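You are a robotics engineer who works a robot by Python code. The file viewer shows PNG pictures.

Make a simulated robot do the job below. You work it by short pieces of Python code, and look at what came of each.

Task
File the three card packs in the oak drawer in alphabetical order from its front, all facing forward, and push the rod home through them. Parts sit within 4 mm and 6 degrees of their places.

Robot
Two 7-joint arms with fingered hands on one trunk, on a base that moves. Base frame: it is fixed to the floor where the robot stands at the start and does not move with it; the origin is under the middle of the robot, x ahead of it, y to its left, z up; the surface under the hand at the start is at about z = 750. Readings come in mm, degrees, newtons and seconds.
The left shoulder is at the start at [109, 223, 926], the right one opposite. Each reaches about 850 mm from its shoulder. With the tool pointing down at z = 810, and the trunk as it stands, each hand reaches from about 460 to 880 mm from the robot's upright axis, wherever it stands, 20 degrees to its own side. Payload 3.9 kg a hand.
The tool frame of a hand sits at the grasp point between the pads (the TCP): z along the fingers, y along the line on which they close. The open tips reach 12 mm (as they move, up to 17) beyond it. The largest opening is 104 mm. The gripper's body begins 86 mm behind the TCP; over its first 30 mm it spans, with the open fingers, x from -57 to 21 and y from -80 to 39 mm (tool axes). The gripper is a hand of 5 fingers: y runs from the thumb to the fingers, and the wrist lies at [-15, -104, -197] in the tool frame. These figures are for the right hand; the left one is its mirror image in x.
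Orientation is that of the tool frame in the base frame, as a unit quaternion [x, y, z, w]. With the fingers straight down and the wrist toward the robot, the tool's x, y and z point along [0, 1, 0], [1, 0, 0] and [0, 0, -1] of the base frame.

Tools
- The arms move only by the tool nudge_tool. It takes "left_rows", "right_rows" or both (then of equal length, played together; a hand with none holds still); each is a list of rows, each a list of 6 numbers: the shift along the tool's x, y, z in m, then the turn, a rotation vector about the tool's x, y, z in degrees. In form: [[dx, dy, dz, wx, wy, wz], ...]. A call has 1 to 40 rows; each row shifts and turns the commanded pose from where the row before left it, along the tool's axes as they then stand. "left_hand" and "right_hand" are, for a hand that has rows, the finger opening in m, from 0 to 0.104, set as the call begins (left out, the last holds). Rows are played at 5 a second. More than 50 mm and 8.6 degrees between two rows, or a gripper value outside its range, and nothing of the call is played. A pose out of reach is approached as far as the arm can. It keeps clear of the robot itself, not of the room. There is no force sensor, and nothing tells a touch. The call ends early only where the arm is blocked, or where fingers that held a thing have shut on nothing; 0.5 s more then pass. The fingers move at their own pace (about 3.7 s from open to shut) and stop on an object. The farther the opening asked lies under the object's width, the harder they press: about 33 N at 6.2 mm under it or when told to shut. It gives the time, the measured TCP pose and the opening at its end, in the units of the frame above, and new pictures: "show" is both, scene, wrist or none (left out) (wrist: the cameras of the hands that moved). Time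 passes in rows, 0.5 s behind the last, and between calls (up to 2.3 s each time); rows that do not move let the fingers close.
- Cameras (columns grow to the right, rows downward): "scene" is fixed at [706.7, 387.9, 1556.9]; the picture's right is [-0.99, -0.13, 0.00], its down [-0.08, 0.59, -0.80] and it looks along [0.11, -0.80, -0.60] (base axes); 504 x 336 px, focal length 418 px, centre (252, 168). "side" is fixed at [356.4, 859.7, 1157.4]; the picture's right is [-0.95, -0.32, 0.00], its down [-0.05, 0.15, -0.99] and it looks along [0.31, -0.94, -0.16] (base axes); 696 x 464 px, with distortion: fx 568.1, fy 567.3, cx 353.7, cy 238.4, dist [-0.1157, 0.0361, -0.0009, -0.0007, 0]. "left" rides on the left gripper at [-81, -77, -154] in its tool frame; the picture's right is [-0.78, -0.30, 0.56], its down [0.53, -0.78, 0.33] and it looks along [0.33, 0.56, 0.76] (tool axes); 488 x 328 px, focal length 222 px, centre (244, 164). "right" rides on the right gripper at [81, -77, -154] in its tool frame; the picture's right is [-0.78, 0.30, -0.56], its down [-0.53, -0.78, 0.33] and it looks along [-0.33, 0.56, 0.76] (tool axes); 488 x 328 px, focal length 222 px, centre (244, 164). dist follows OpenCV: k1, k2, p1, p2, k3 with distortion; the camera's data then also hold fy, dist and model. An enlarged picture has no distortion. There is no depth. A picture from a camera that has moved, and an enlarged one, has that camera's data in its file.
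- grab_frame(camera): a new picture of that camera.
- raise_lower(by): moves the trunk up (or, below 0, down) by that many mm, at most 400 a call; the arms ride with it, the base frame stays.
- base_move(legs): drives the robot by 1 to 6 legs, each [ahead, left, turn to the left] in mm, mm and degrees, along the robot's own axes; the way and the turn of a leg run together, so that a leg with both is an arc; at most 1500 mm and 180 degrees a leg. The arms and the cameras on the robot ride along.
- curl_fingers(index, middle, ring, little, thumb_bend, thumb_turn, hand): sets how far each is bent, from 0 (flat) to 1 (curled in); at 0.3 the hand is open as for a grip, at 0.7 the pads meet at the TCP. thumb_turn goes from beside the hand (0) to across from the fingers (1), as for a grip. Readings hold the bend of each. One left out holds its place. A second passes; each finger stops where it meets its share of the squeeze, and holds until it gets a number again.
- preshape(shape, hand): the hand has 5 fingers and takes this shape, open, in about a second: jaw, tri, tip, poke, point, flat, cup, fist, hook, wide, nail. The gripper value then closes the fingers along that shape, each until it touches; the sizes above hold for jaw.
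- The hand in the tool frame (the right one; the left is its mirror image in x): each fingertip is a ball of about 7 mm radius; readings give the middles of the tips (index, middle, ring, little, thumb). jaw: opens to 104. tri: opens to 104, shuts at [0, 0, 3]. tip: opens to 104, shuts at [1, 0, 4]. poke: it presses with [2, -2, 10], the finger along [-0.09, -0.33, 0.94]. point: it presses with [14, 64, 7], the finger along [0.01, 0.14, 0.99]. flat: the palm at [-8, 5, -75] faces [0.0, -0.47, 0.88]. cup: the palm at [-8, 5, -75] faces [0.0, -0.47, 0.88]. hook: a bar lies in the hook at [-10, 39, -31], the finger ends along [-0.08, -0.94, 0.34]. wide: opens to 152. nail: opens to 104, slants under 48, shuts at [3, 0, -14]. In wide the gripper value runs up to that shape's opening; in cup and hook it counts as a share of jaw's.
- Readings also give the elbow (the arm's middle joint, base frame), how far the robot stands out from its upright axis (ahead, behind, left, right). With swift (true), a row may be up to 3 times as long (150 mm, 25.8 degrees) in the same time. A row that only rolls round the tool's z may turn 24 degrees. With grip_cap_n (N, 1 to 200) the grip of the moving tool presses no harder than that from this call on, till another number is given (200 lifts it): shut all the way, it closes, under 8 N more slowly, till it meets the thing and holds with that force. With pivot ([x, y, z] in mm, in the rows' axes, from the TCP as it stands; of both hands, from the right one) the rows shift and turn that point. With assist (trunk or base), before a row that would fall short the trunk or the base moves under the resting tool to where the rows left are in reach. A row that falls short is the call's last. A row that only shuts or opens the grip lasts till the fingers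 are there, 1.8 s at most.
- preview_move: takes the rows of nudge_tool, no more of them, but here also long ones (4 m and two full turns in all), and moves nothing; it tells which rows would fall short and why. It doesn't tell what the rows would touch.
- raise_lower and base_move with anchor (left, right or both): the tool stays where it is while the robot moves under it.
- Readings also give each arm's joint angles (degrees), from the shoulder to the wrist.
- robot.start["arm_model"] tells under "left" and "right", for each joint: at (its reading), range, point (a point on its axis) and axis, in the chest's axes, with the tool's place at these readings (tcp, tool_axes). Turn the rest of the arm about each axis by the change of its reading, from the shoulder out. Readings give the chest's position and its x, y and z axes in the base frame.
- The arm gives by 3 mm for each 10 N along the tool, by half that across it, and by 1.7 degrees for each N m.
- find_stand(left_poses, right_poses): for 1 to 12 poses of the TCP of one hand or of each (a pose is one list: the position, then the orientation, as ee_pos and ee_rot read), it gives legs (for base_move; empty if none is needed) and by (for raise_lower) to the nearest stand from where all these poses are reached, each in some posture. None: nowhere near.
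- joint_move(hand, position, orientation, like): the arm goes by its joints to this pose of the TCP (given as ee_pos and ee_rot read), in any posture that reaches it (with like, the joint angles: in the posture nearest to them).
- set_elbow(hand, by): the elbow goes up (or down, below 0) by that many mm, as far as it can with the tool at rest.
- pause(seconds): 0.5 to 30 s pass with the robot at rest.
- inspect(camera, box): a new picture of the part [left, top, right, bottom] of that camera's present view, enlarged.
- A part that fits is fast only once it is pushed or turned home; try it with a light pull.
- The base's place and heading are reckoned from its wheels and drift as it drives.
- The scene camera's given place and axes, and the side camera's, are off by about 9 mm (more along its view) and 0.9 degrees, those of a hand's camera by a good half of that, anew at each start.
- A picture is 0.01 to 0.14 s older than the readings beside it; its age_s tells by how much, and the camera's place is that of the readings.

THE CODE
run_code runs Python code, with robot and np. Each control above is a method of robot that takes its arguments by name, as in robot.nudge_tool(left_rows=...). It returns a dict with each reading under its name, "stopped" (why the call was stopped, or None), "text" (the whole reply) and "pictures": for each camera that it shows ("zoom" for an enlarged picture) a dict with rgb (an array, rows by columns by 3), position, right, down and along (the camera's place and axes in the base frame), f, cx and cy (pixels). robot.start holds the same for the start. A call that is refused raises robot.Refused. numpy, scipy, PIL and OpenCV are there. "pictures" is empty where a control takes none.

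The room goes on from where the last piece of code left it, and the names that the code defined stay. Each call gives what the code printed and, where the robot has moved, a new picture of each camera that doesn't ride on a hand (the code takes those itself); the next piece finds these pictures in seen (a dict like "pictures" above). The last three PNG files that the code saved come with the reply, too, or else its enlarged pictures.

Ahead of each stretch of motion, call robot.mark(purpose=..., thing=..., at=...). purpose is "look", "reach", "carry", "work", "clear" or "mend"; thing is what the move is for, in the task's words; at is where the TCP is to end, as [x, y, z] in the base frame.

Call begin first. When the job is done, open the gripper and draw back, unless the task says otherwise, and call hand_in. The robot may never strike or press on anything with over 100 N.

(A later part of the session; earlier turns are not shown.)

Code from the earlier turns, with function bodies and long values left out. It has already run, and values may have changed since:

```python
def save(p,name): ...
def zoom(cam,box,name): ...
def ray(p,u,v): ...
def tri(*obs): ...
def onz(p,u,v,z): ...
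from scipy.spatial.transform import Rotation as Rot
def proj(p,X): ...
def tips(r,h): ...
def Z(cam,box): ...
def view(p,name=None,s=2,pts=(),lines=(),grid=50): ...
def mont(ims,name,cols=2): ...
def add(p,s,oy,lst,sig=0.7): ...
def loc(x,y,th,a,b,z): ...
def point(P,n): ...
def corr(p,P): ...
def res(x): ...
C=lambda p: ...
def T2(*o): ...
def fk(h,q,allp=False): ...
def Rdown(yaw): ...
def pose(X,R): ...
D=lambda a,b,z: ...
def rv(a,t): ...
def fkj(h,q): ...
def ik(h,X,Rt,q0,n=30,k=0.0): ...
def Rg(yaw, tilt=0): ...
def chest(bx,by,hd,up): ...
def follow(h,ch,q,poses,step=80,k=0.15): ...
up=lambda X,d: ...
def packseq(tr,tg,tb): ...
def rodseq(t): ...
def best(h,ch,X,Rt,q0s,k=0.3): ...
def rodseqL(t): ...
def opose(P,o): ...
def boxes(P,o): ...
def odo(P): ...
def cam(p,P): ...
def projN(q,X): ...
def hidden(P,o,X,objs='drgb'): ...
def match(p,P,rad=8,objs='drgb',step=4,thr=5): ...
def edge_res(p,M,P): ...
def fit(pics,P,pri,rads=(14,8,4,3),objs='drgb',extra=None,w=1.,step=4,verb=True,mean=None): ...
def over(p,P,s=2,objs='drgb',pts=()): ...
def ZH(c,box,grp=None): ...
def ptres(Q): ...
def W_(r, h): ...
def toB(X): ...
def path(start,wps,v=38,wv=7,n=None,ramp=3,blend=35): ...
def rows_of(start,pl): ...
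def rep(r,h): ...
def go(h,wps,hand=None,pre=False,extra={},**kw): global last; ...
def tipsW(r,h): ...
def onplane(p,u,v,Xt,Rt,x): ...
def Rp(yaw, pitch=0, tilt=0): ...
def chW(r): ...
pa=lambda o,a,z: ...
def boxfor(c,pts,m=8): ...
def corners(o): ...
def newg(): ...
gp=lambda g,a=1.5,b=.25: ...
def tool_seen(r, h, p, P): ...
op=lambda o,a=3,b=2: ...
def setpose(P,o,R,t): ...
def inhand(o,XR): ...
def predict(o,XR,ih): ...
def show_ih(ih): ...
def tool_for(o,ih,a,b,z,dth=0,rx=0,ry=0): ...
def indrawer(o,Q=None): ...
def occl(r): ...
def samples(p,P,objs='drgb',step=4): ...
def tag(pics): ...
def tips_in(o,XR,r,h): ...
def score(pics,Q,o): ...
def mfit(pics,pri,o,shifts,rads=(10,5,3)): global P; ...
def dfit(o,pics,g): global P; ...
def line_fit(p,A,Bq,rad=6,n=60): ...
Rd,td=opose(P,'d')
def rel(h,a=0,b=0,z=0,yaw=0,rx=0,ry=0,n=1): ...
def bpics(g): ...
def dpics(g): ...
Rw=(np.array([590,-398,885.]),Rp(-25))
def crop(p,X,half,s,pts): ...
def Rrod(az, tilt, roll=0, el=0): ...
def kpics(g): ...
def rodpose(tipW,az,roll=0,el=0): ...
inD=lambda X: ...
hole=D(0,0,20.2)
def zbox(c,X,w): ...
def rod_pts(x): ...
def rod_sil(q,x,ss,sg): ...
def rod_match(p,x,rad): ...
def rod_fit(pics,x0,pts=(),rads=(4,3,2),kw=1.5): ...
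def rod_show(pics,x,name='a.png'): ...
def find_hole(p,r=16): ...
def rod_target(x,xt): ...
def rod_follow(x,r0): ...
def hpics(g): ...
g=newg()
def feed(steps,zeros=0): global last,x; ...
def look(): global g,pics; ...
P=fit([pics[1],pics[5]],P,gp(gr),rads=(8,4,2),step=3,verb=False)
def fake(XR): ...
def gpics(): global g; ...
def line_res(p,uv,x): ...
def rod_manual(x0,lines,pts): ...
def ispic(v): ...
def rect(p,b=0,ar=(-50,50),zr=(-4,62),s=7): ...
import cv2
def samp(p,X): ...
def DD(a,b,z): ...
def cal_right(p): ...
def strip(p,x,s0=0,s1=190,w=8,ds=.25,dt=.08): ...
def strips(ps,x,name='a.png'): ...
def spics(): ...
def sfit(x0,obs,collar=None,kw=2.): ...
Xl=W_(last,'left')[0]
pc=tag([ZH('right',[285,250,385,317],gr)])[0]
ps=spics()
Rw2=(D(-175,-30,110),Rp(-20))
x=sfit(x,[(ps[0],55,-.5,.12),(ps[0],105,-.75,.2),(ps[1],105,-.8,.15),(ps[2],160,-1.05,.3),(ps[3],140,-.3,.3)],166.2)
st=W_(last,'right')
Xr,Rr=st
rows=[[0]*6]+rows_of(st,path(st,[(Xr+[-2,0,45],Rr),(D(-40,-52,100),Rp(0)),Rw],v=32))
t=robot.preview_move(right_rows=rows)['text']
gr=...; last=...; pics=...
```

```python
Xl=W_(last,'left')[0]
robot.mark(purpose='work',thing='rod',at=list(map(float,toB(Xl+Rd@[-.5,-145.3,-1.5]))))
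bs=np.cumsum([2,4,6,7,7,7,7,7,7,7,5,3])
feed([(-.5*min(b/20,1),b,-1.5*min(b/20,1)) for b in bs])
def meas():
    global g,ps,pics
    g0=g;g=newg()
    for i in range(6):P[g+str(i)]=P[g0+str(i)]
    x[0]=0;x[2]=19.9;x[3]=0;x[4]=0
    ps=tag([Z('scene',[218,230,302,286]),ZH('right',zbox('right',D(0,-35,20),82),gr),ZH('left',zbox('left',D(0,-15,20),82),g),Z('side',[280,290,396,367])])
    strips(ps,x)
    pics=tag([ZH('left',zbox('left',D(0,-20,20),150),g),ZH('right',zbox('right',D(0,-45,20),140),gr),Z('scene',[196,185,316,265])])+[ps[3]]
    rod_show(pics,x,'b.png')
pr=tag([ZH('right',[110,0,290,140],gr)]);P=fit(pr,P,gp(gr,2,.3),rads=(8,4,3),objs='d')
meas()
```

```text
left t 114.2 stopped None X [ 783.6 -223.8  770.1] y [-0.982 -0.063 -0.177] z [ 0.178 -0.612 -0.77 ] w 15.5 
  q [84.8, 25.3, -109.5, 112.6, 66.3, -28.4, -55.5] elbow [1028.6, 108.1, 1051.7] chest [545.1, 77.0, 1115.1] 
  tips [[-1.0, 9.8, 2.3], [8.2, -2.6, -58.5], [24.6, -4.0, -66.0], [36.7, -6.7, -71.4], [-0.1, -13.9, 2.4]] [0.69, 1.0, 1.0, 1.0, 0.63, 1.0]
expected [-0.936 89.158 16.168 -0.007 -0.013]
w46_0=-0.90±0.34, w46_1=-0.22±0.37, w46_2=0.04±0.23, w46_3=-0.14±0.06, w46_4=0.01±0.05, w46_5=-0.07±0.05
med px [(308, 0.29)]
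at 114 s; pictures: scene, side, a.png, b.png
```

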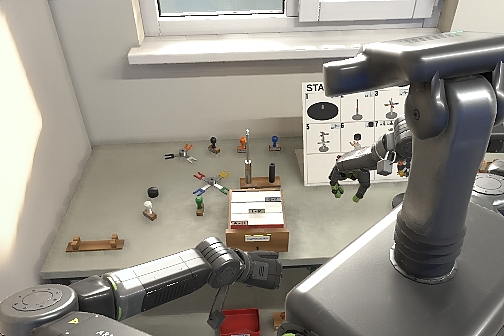

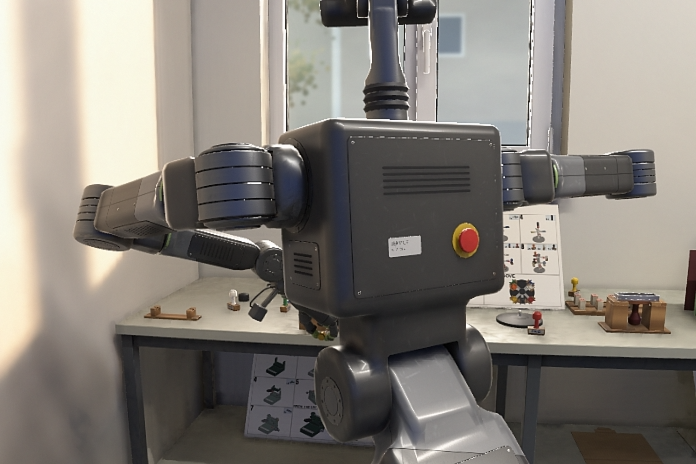

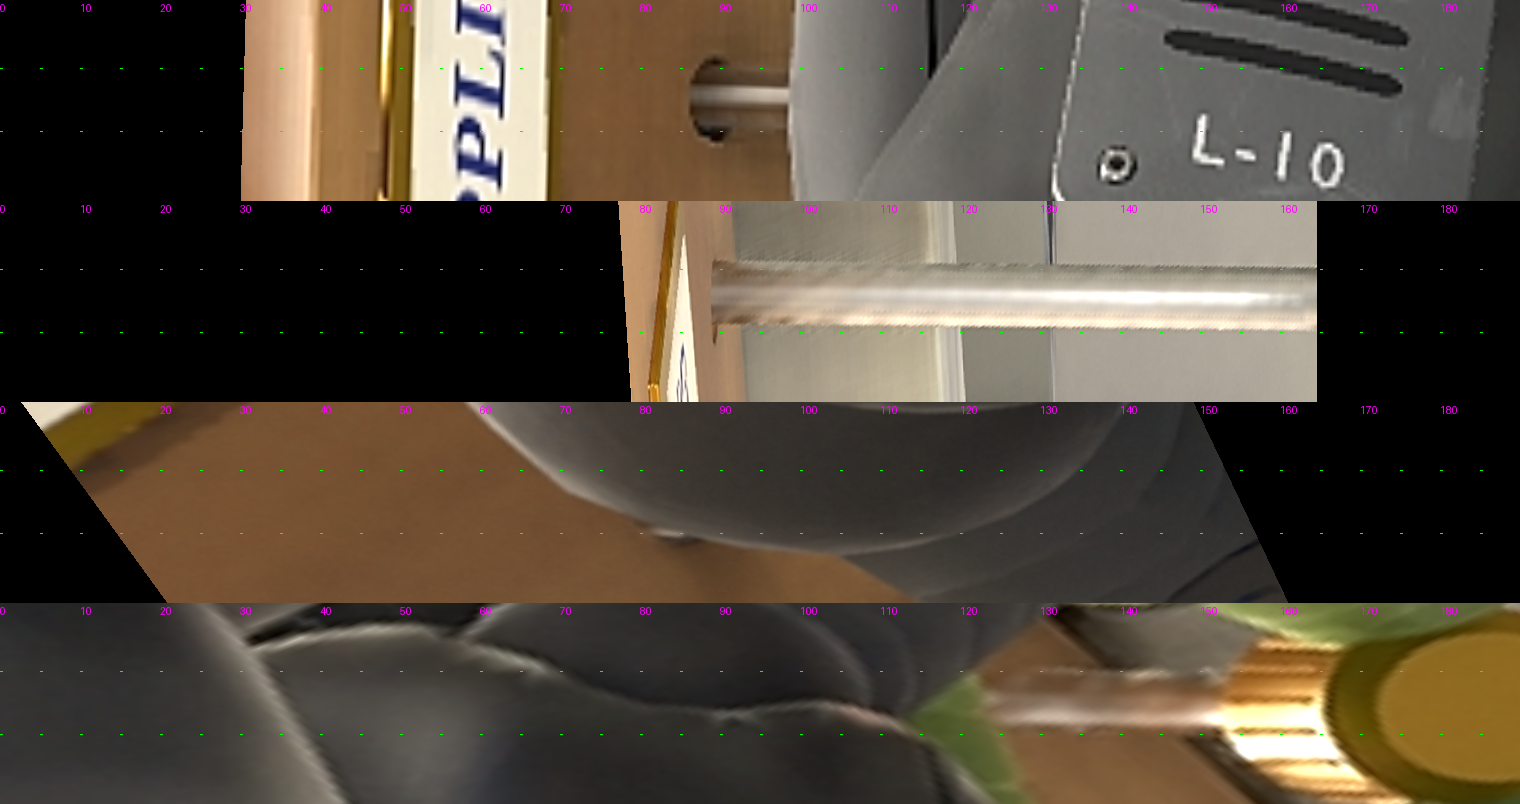

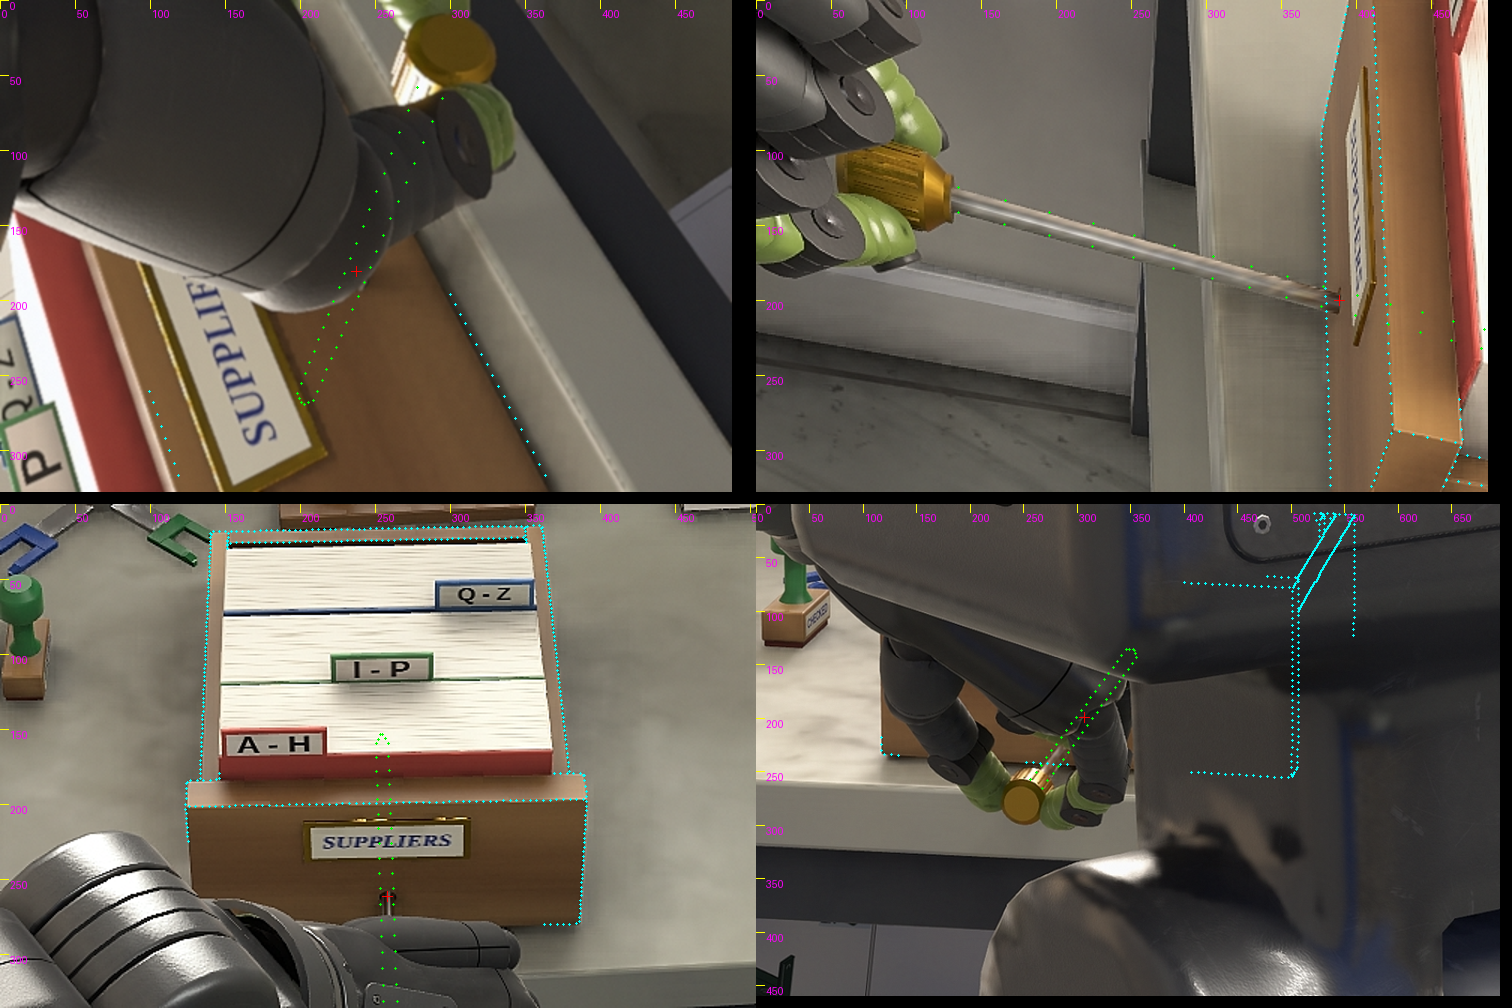

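```python
bs=np.cumsum([2,4,5,6,7,7,6,4,2])
feed([(0,b,0) for b in bs])
meas()
```

```text
left t 116.4 stopped None X [ 789.5 -265.4  769.2] y [-0.982 -0.066 -0.177] z [ 0.18  -0.613 -0.769] w 15.3 
  q [86.1, 19.5, -109.3, 103.6, 76.1, -26.8, -63.1] elbow [1018.3, 74.0, 1056.9] chest [544.9, 76.8, 1115.1] 
  tips [[-2.5, 11.1, 2.7], [8.2, -2.6, -58.5], [24.6, -4.0, -66.0], [36.7, -6.7, -71.4], [0.0, -13.3, 1.4]] [0.68, 1.0, 1.0, 1.0, 0.63, 1.0]
expected [  0.646 131.205  19.292   0.003   0.002]
at 116 s; pictures: scene, side, a.png, b.png
```

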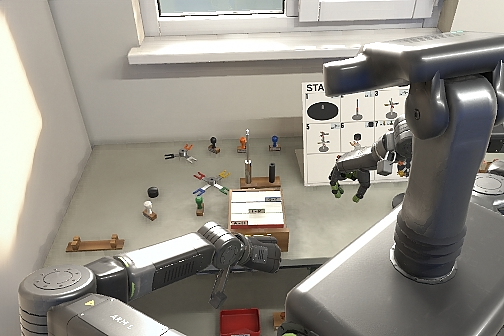

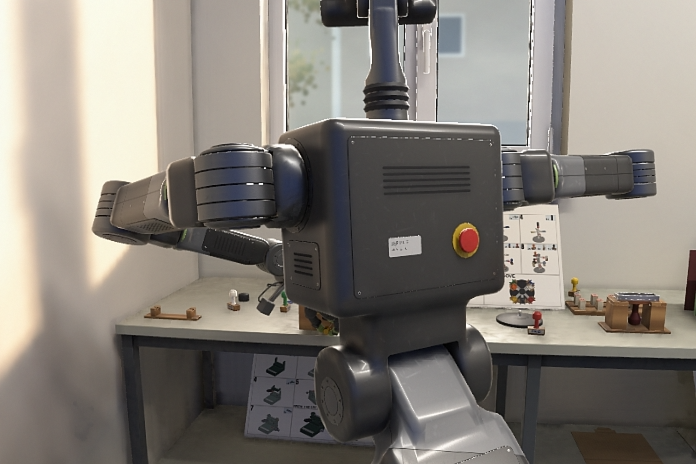

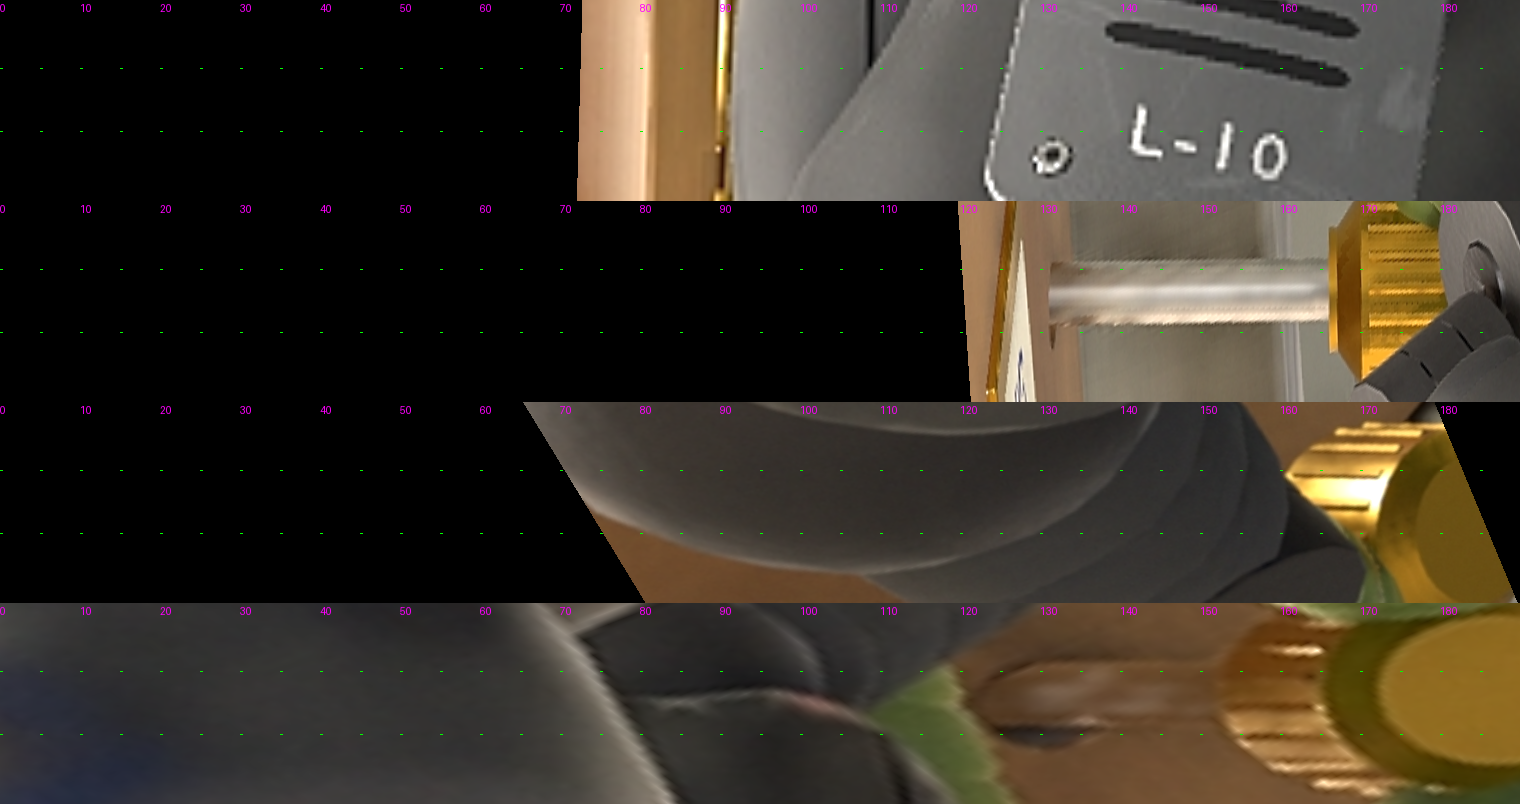

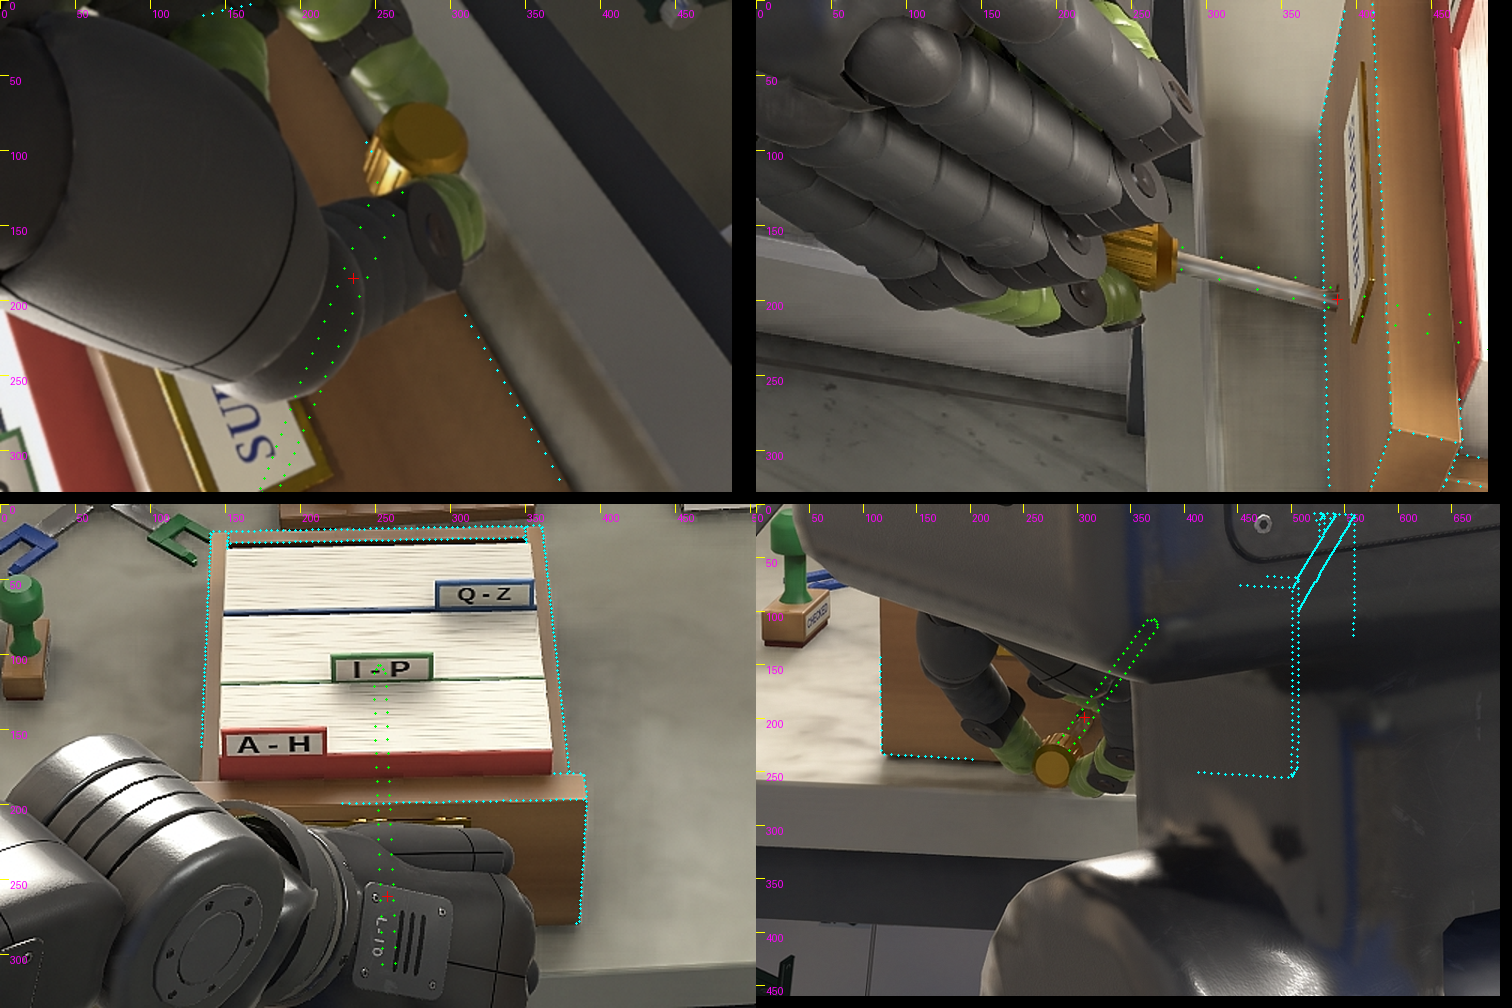

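```python
def ray_at(p,u_,v_,z):
    q=cam(p,P);d=q['along']+q['right']*(u_-q['cx'])/q['f']+q['down']*(v_-q['cy'])/q['f'];return inD(q['position']+d*(D(0,0,z)[2]-q['position'][2])/d[2])
print(inD(cam(pics[1],P)['position']),[ray_at(pics[1],298,88,z) for z in(60,80)],ray_at(pics[1],277,138,65))
bs=np.cumsum([2,2.5,2.5,2.5,2.5,3,3,2])
feed([(.3*min(b/6,1),b,.3*min(b/6,1)) for b in bs])
meas()
```

```text
[-238.7  -48.4  285.8] [array([ -0.7, -32.7,  60. ]), array([-21.8, -34.1,  80. ])] [-28.2 -38.3  65. ]
left t 118.4 stopped None X [ 792.5 -283.5  770.2] y [-0.982 -0.066 -0.178] z [ 0.18  -0.608 -0.773] w 15.2 
  q [86.1, 17.0, -108.6, 99.1, 81.5, -27.0, -68.0] elbow [1007.0, 63.7, 1052.3] chest [544.9, 77.2, 1115.1] 
  tips [[-2.6, 10.8, 3.0], [8.2, -2.6, -58.5], [24.6, -4.0, -66.0], [36.7, -6.7, -71.4], [0.6, -14.1, 2.1]] [0.69, 1.0, 1.0, 1.0, 0.63, 1.0]
expected [  0.597 149.508  19.789   0.001  -0.006]
at 118 s; pictures: scene, side, a.png, b.png
```

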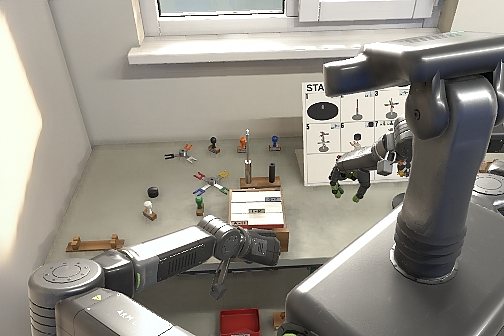

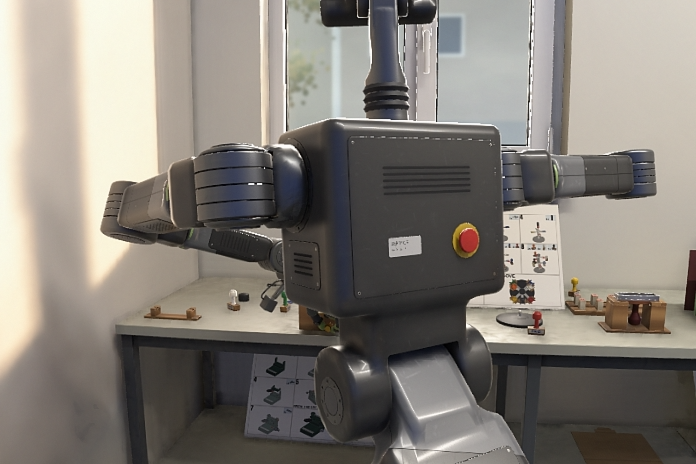

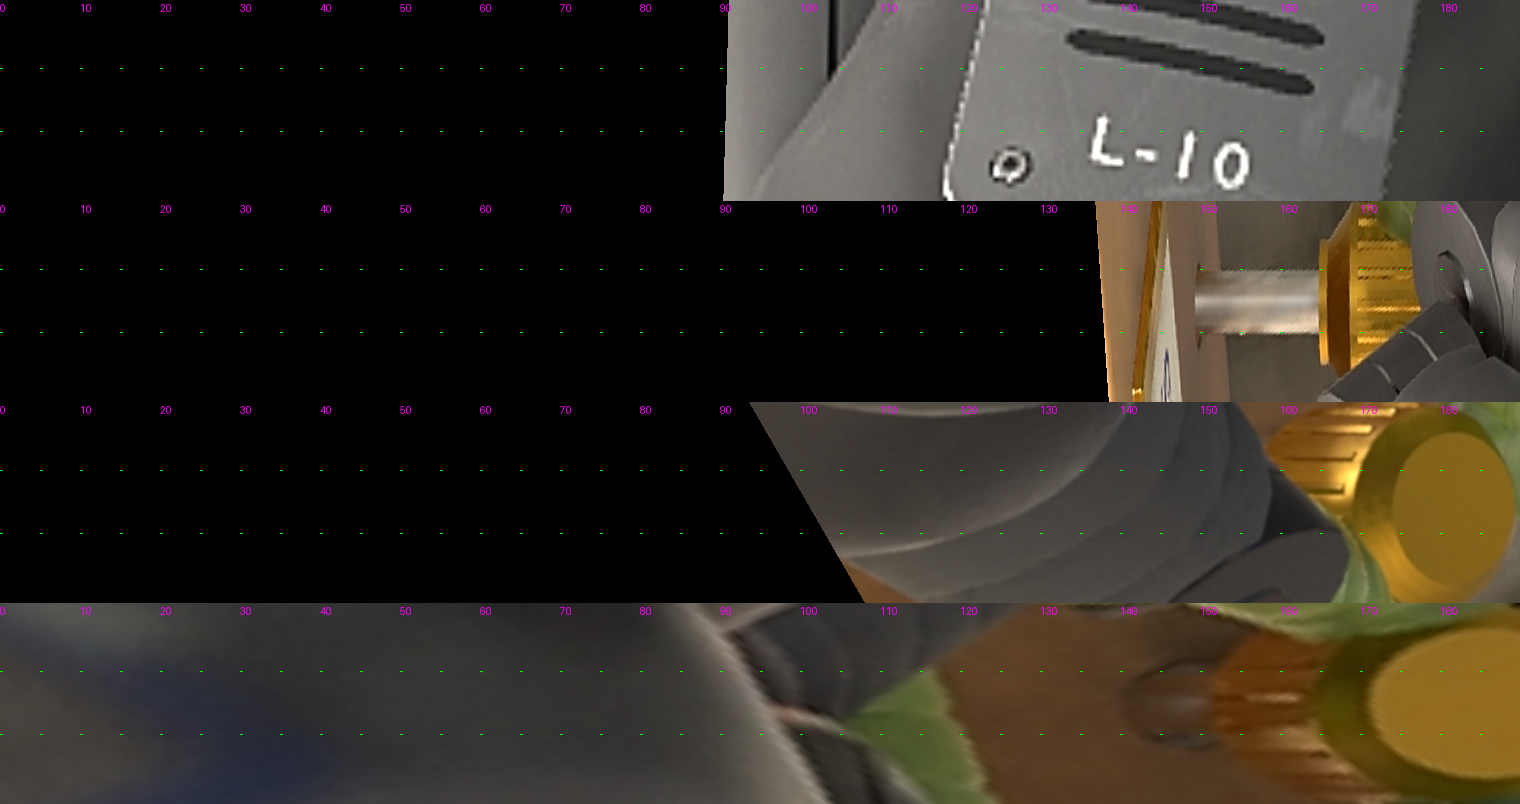

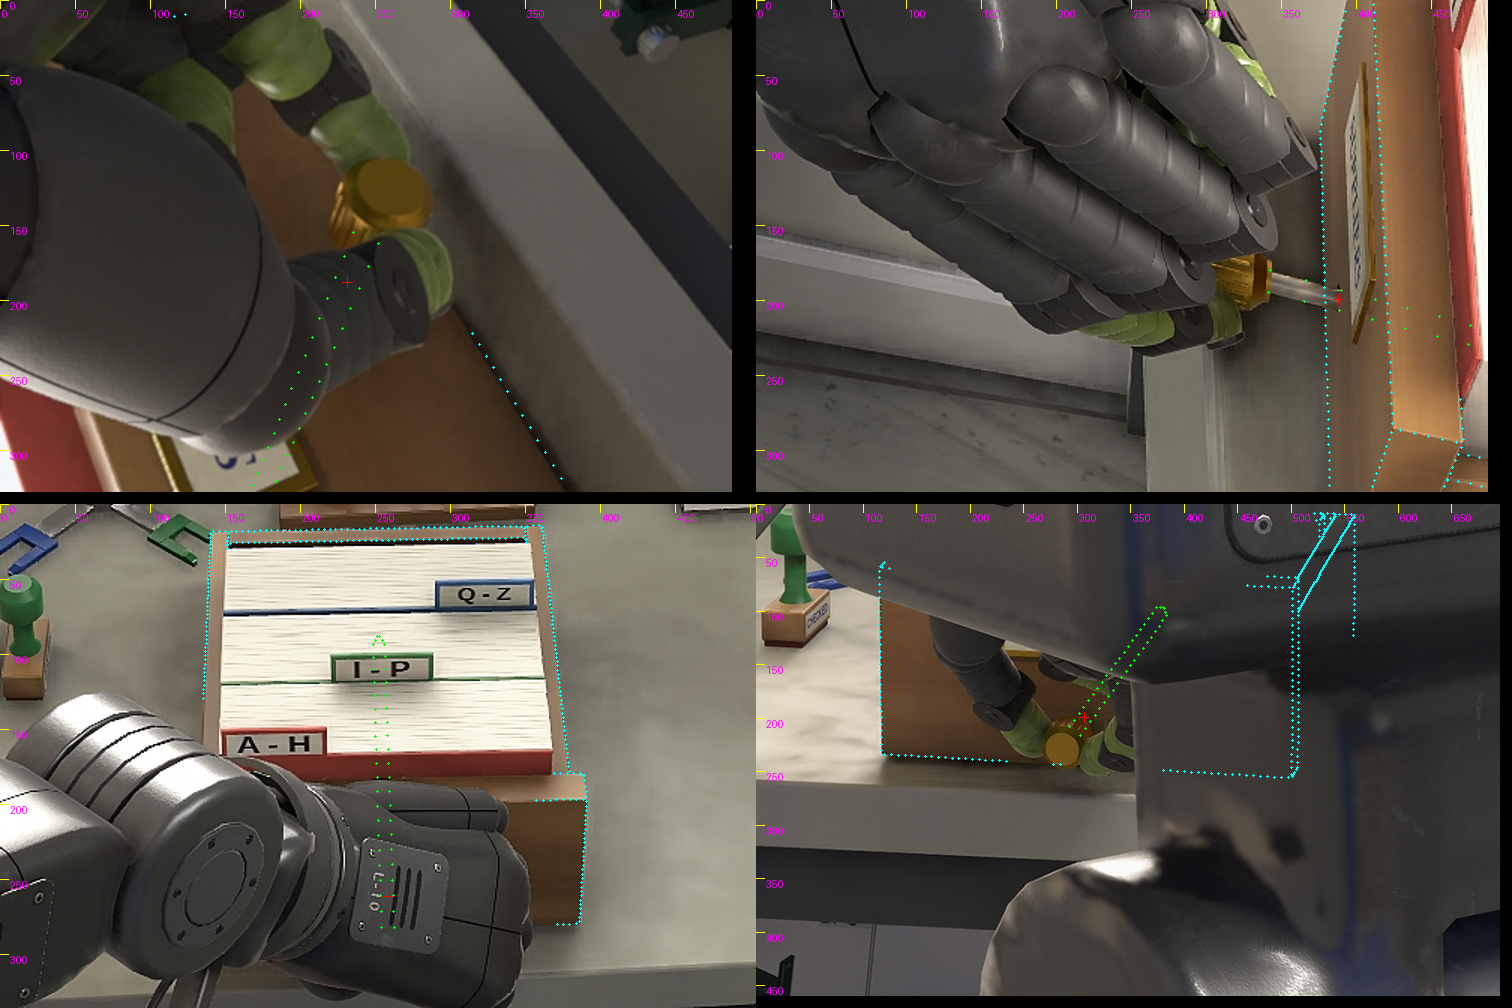

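```python
st=W_(last,'left');pv=np.array([-1,-1.5,2.5]);C=st[0]+st[1]@pv
pl_=[]
for b,an in zip(np.cumsum([1.5,2,2.5,2.5,2.5,2,1.5,1]),[1,2.2,3.5,4.8,5.7,6,6,6]):
    Rn=st[1]@Rot.from_euler('y',an,degrees=True).as_matrix();pl_.append((C+Rd@[0,-b,0]-Rn@pv,Rn))
print(pl_[-1][1][:,2].round(3));rows=rows_of(st,pl_)+[[0]*6]
t=robot.preview_move(left_rows=rows)['text'];print(t)
if 'fall short' not in t and pl_[-1][1][2,2]>-.75:
    last=robot.nudge_tool(left_rows=rows);rep(last,'left');x[1]=165.2
    meas()
```

```text
[ 0.173 -0.688 -0.705]
every row is in reach
left fingertips at the last pose, as now bent (base frame): [[774.0, -306.0, 764.0], [776.0, -269.0, 817.0], [775.0, -277.0, 834.0], [775.0, -282.0, 846.0], [798.0, -305.0, 771.0]]
left t 120.5 stopped None X [ 794.4 -300.2  770. ] y [-0.983 -0.07  -0.17 ] z [ 0.171 -0.688 -0.705] w 15.6 
  q [84.2, 17.5, -108.3, 98.0, 77.8, -22.2, -70.2] elbow [1010.5, 68.1, 1043.1] chest [544.8, 77.1, 1115.1] 
  tips [[-2.6, 10.8, 3.0], [8.2, -2.6, -58.5], [24.6, -4.0, -66.0], [36.7, -6.7, -71.4], [-1.0, -14.0, 1.7]] [0.69, 1.0, 1.0, 1.0, 0.63, 1.0]
at 121 s; pictures: scene, side, a.png, b.png
```

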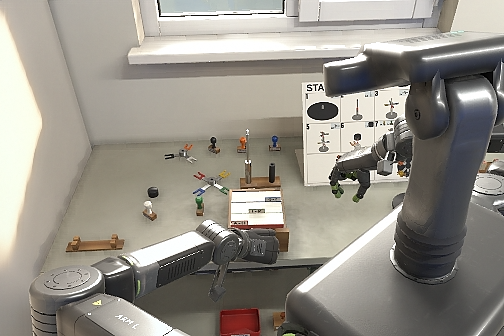

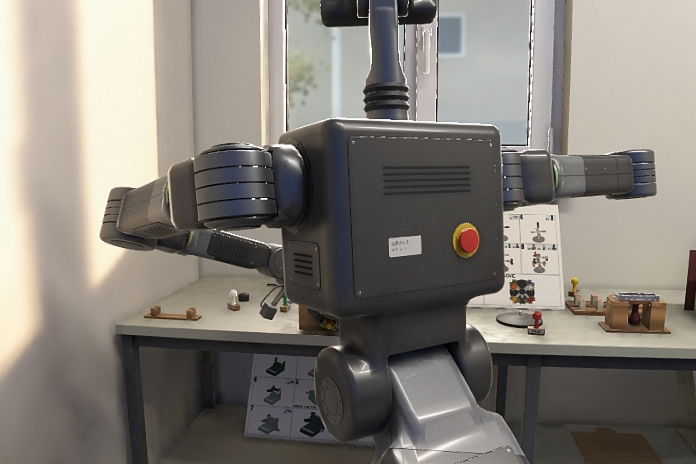

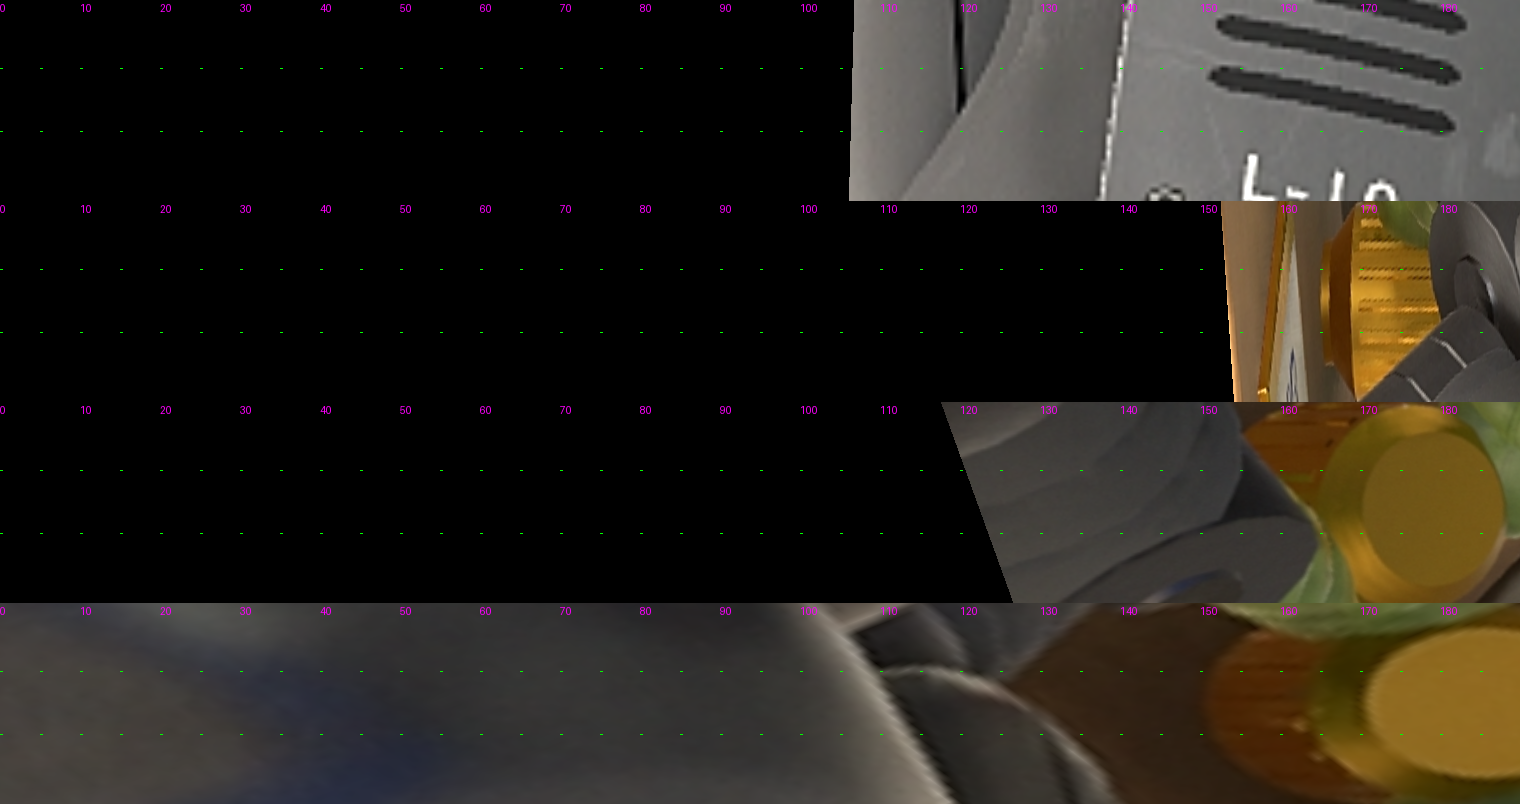

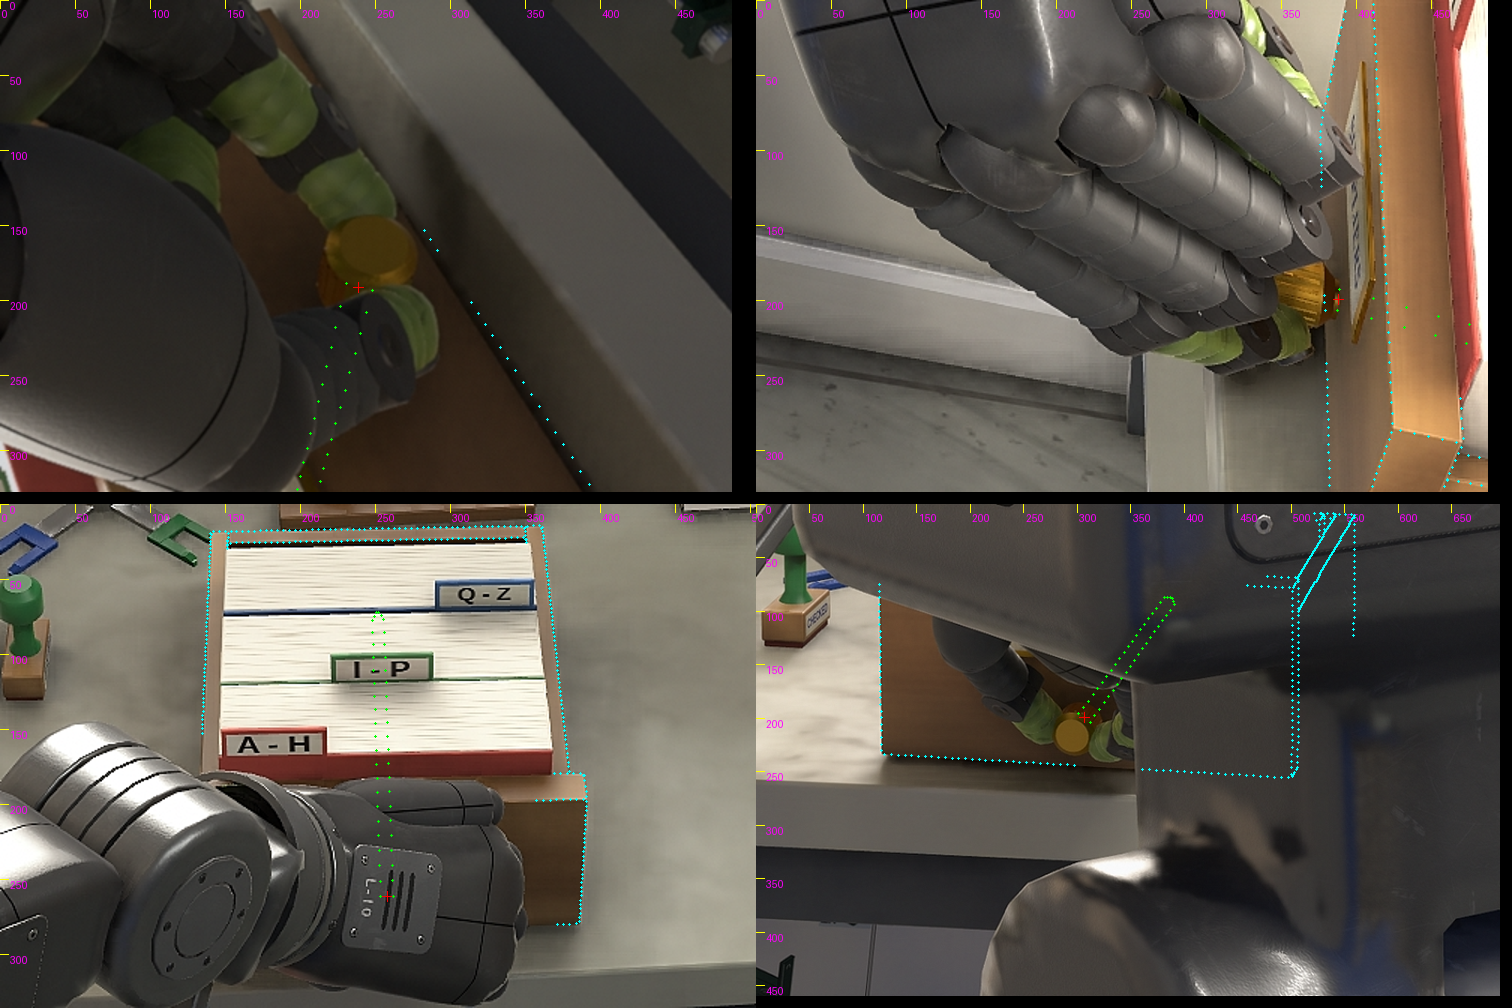

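```python
bx=zbox('right',D(0,-6,20),50)
def close():return tag([ZH('right',bx,gr),ZH('right',zbox('right',D(0,160,35),82),gr),Z('scene',[250,215,310,255])])
c0=close()
mont([over(p,P,1.5,'d',[]) for p in c0],'a.png',2)
```

```text
at 121 s; pictures: a.png
```

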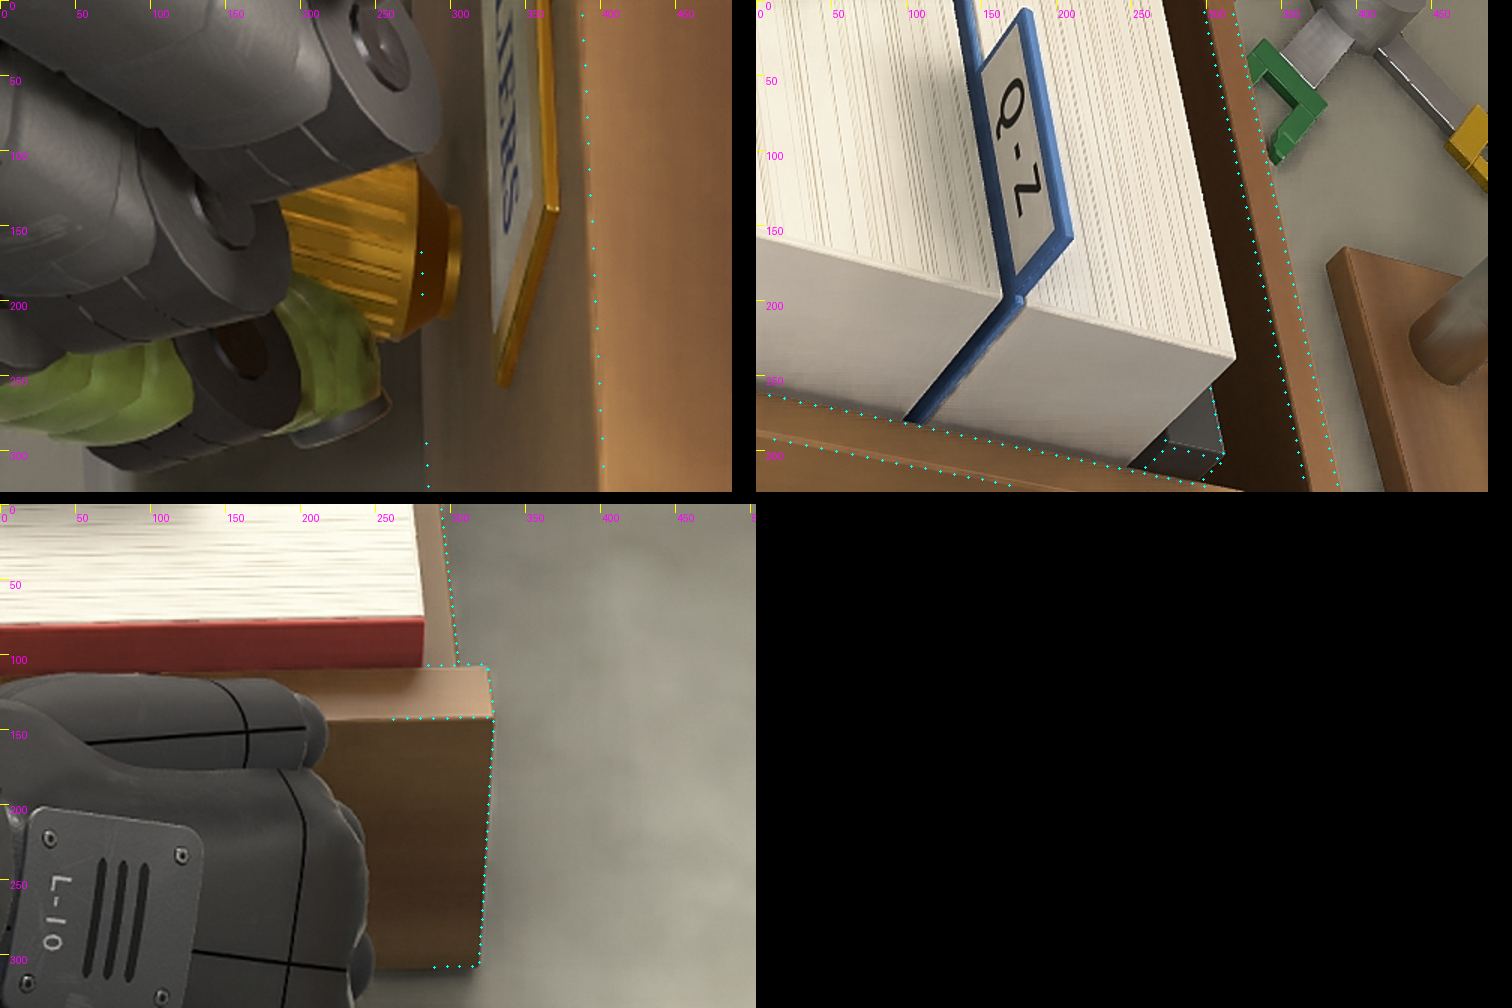

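```python
Xl=W_(last,'left')[0]
robot.mark(purpose='work',thing='rod',at=list(map(float,toB(Xl+Rd@[0,-2,0]))))
feed([(0,1,0),(0,2,0)],zeros=1)
c1=close()
mont([over(p,P,1.5,'d',[]) for p in (c0[0],c1[0],c0[2],c1[2],c0[1],c1[1])],'a.png',2)
def shift(pa,pb,box):
    l,t,r,b=box;A=pa['rgb'][t:b,l:r].astype(np.float32);B=pb['rgb'][max(t-25,0):b+25,max(l-25,0):r+25].astype(np.float32)
    A=cv2.resize(A,None,fx=4,fy=4,interpolation=cv2.INTER_CUBIC);B=cv2.resize(B,None,fx=4,fy=4,interpolation=cv2.INTER_CUBIC)
    m=cv2.matchTemplate(B,A,cv2.TM_CCOEFF_NORMED);j=np.unravel_index(m.argmax(),m.shape);s_=pa['f']/np.linalg.norm(cam(pa,P)['position']-hole)
    return (np.array([j[1]/4-(l-max(l-25,0)),j[0]/4-(t-max(t-25,0))])/s_).round(2),round(float(m.max()),2)
def cmp(a,b):print('knob',shift(a[0],b[0],[255,130,302,215]),'label',shift(a[0],b[0],[320,100,380,265]),'index',shift(a[0],b[0],[130,225,245,295]),'drawer(scene)',shift(a[2],b[2],[250,60,345,160]))
cmp(c0,c1)
```

```text
left t 121.4 stopped None X [ 794.4 -300.6  770. ] y [-0.983 -0.071 -0.172] z [ 0.173 -0.687 -0.706] w 15.7 
  q [84.2, 17.3, -108.3, 97.7, 78.4, -22.3, -70.6] elbow [1007.0, 66.8, 1043.5] chest [544.5, 78.0, 1115.4] 
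  tips [[-0.8, 10.9, 2.0], [8.2, -2.6, -58.5], [24.6, -4.0, -66.0], [36.7, -6.7, -71.4], [-1.0, -14.0, 1.7]] [0.69, 1.0, 1.0, 1.0, 0.63, 1.0]
expected [  0.068 165.595  19.701   0.001  -0.001]
knob (array([0.71, 0.17]), 0.98) label (array([0.76, 0.5 ]), 0.97) index (array([1.68, 0.38]), 0.96) drawer(scene) (array([0., 0.]), 1.0)
at 121 s; pictures: scene, side, a.png
```

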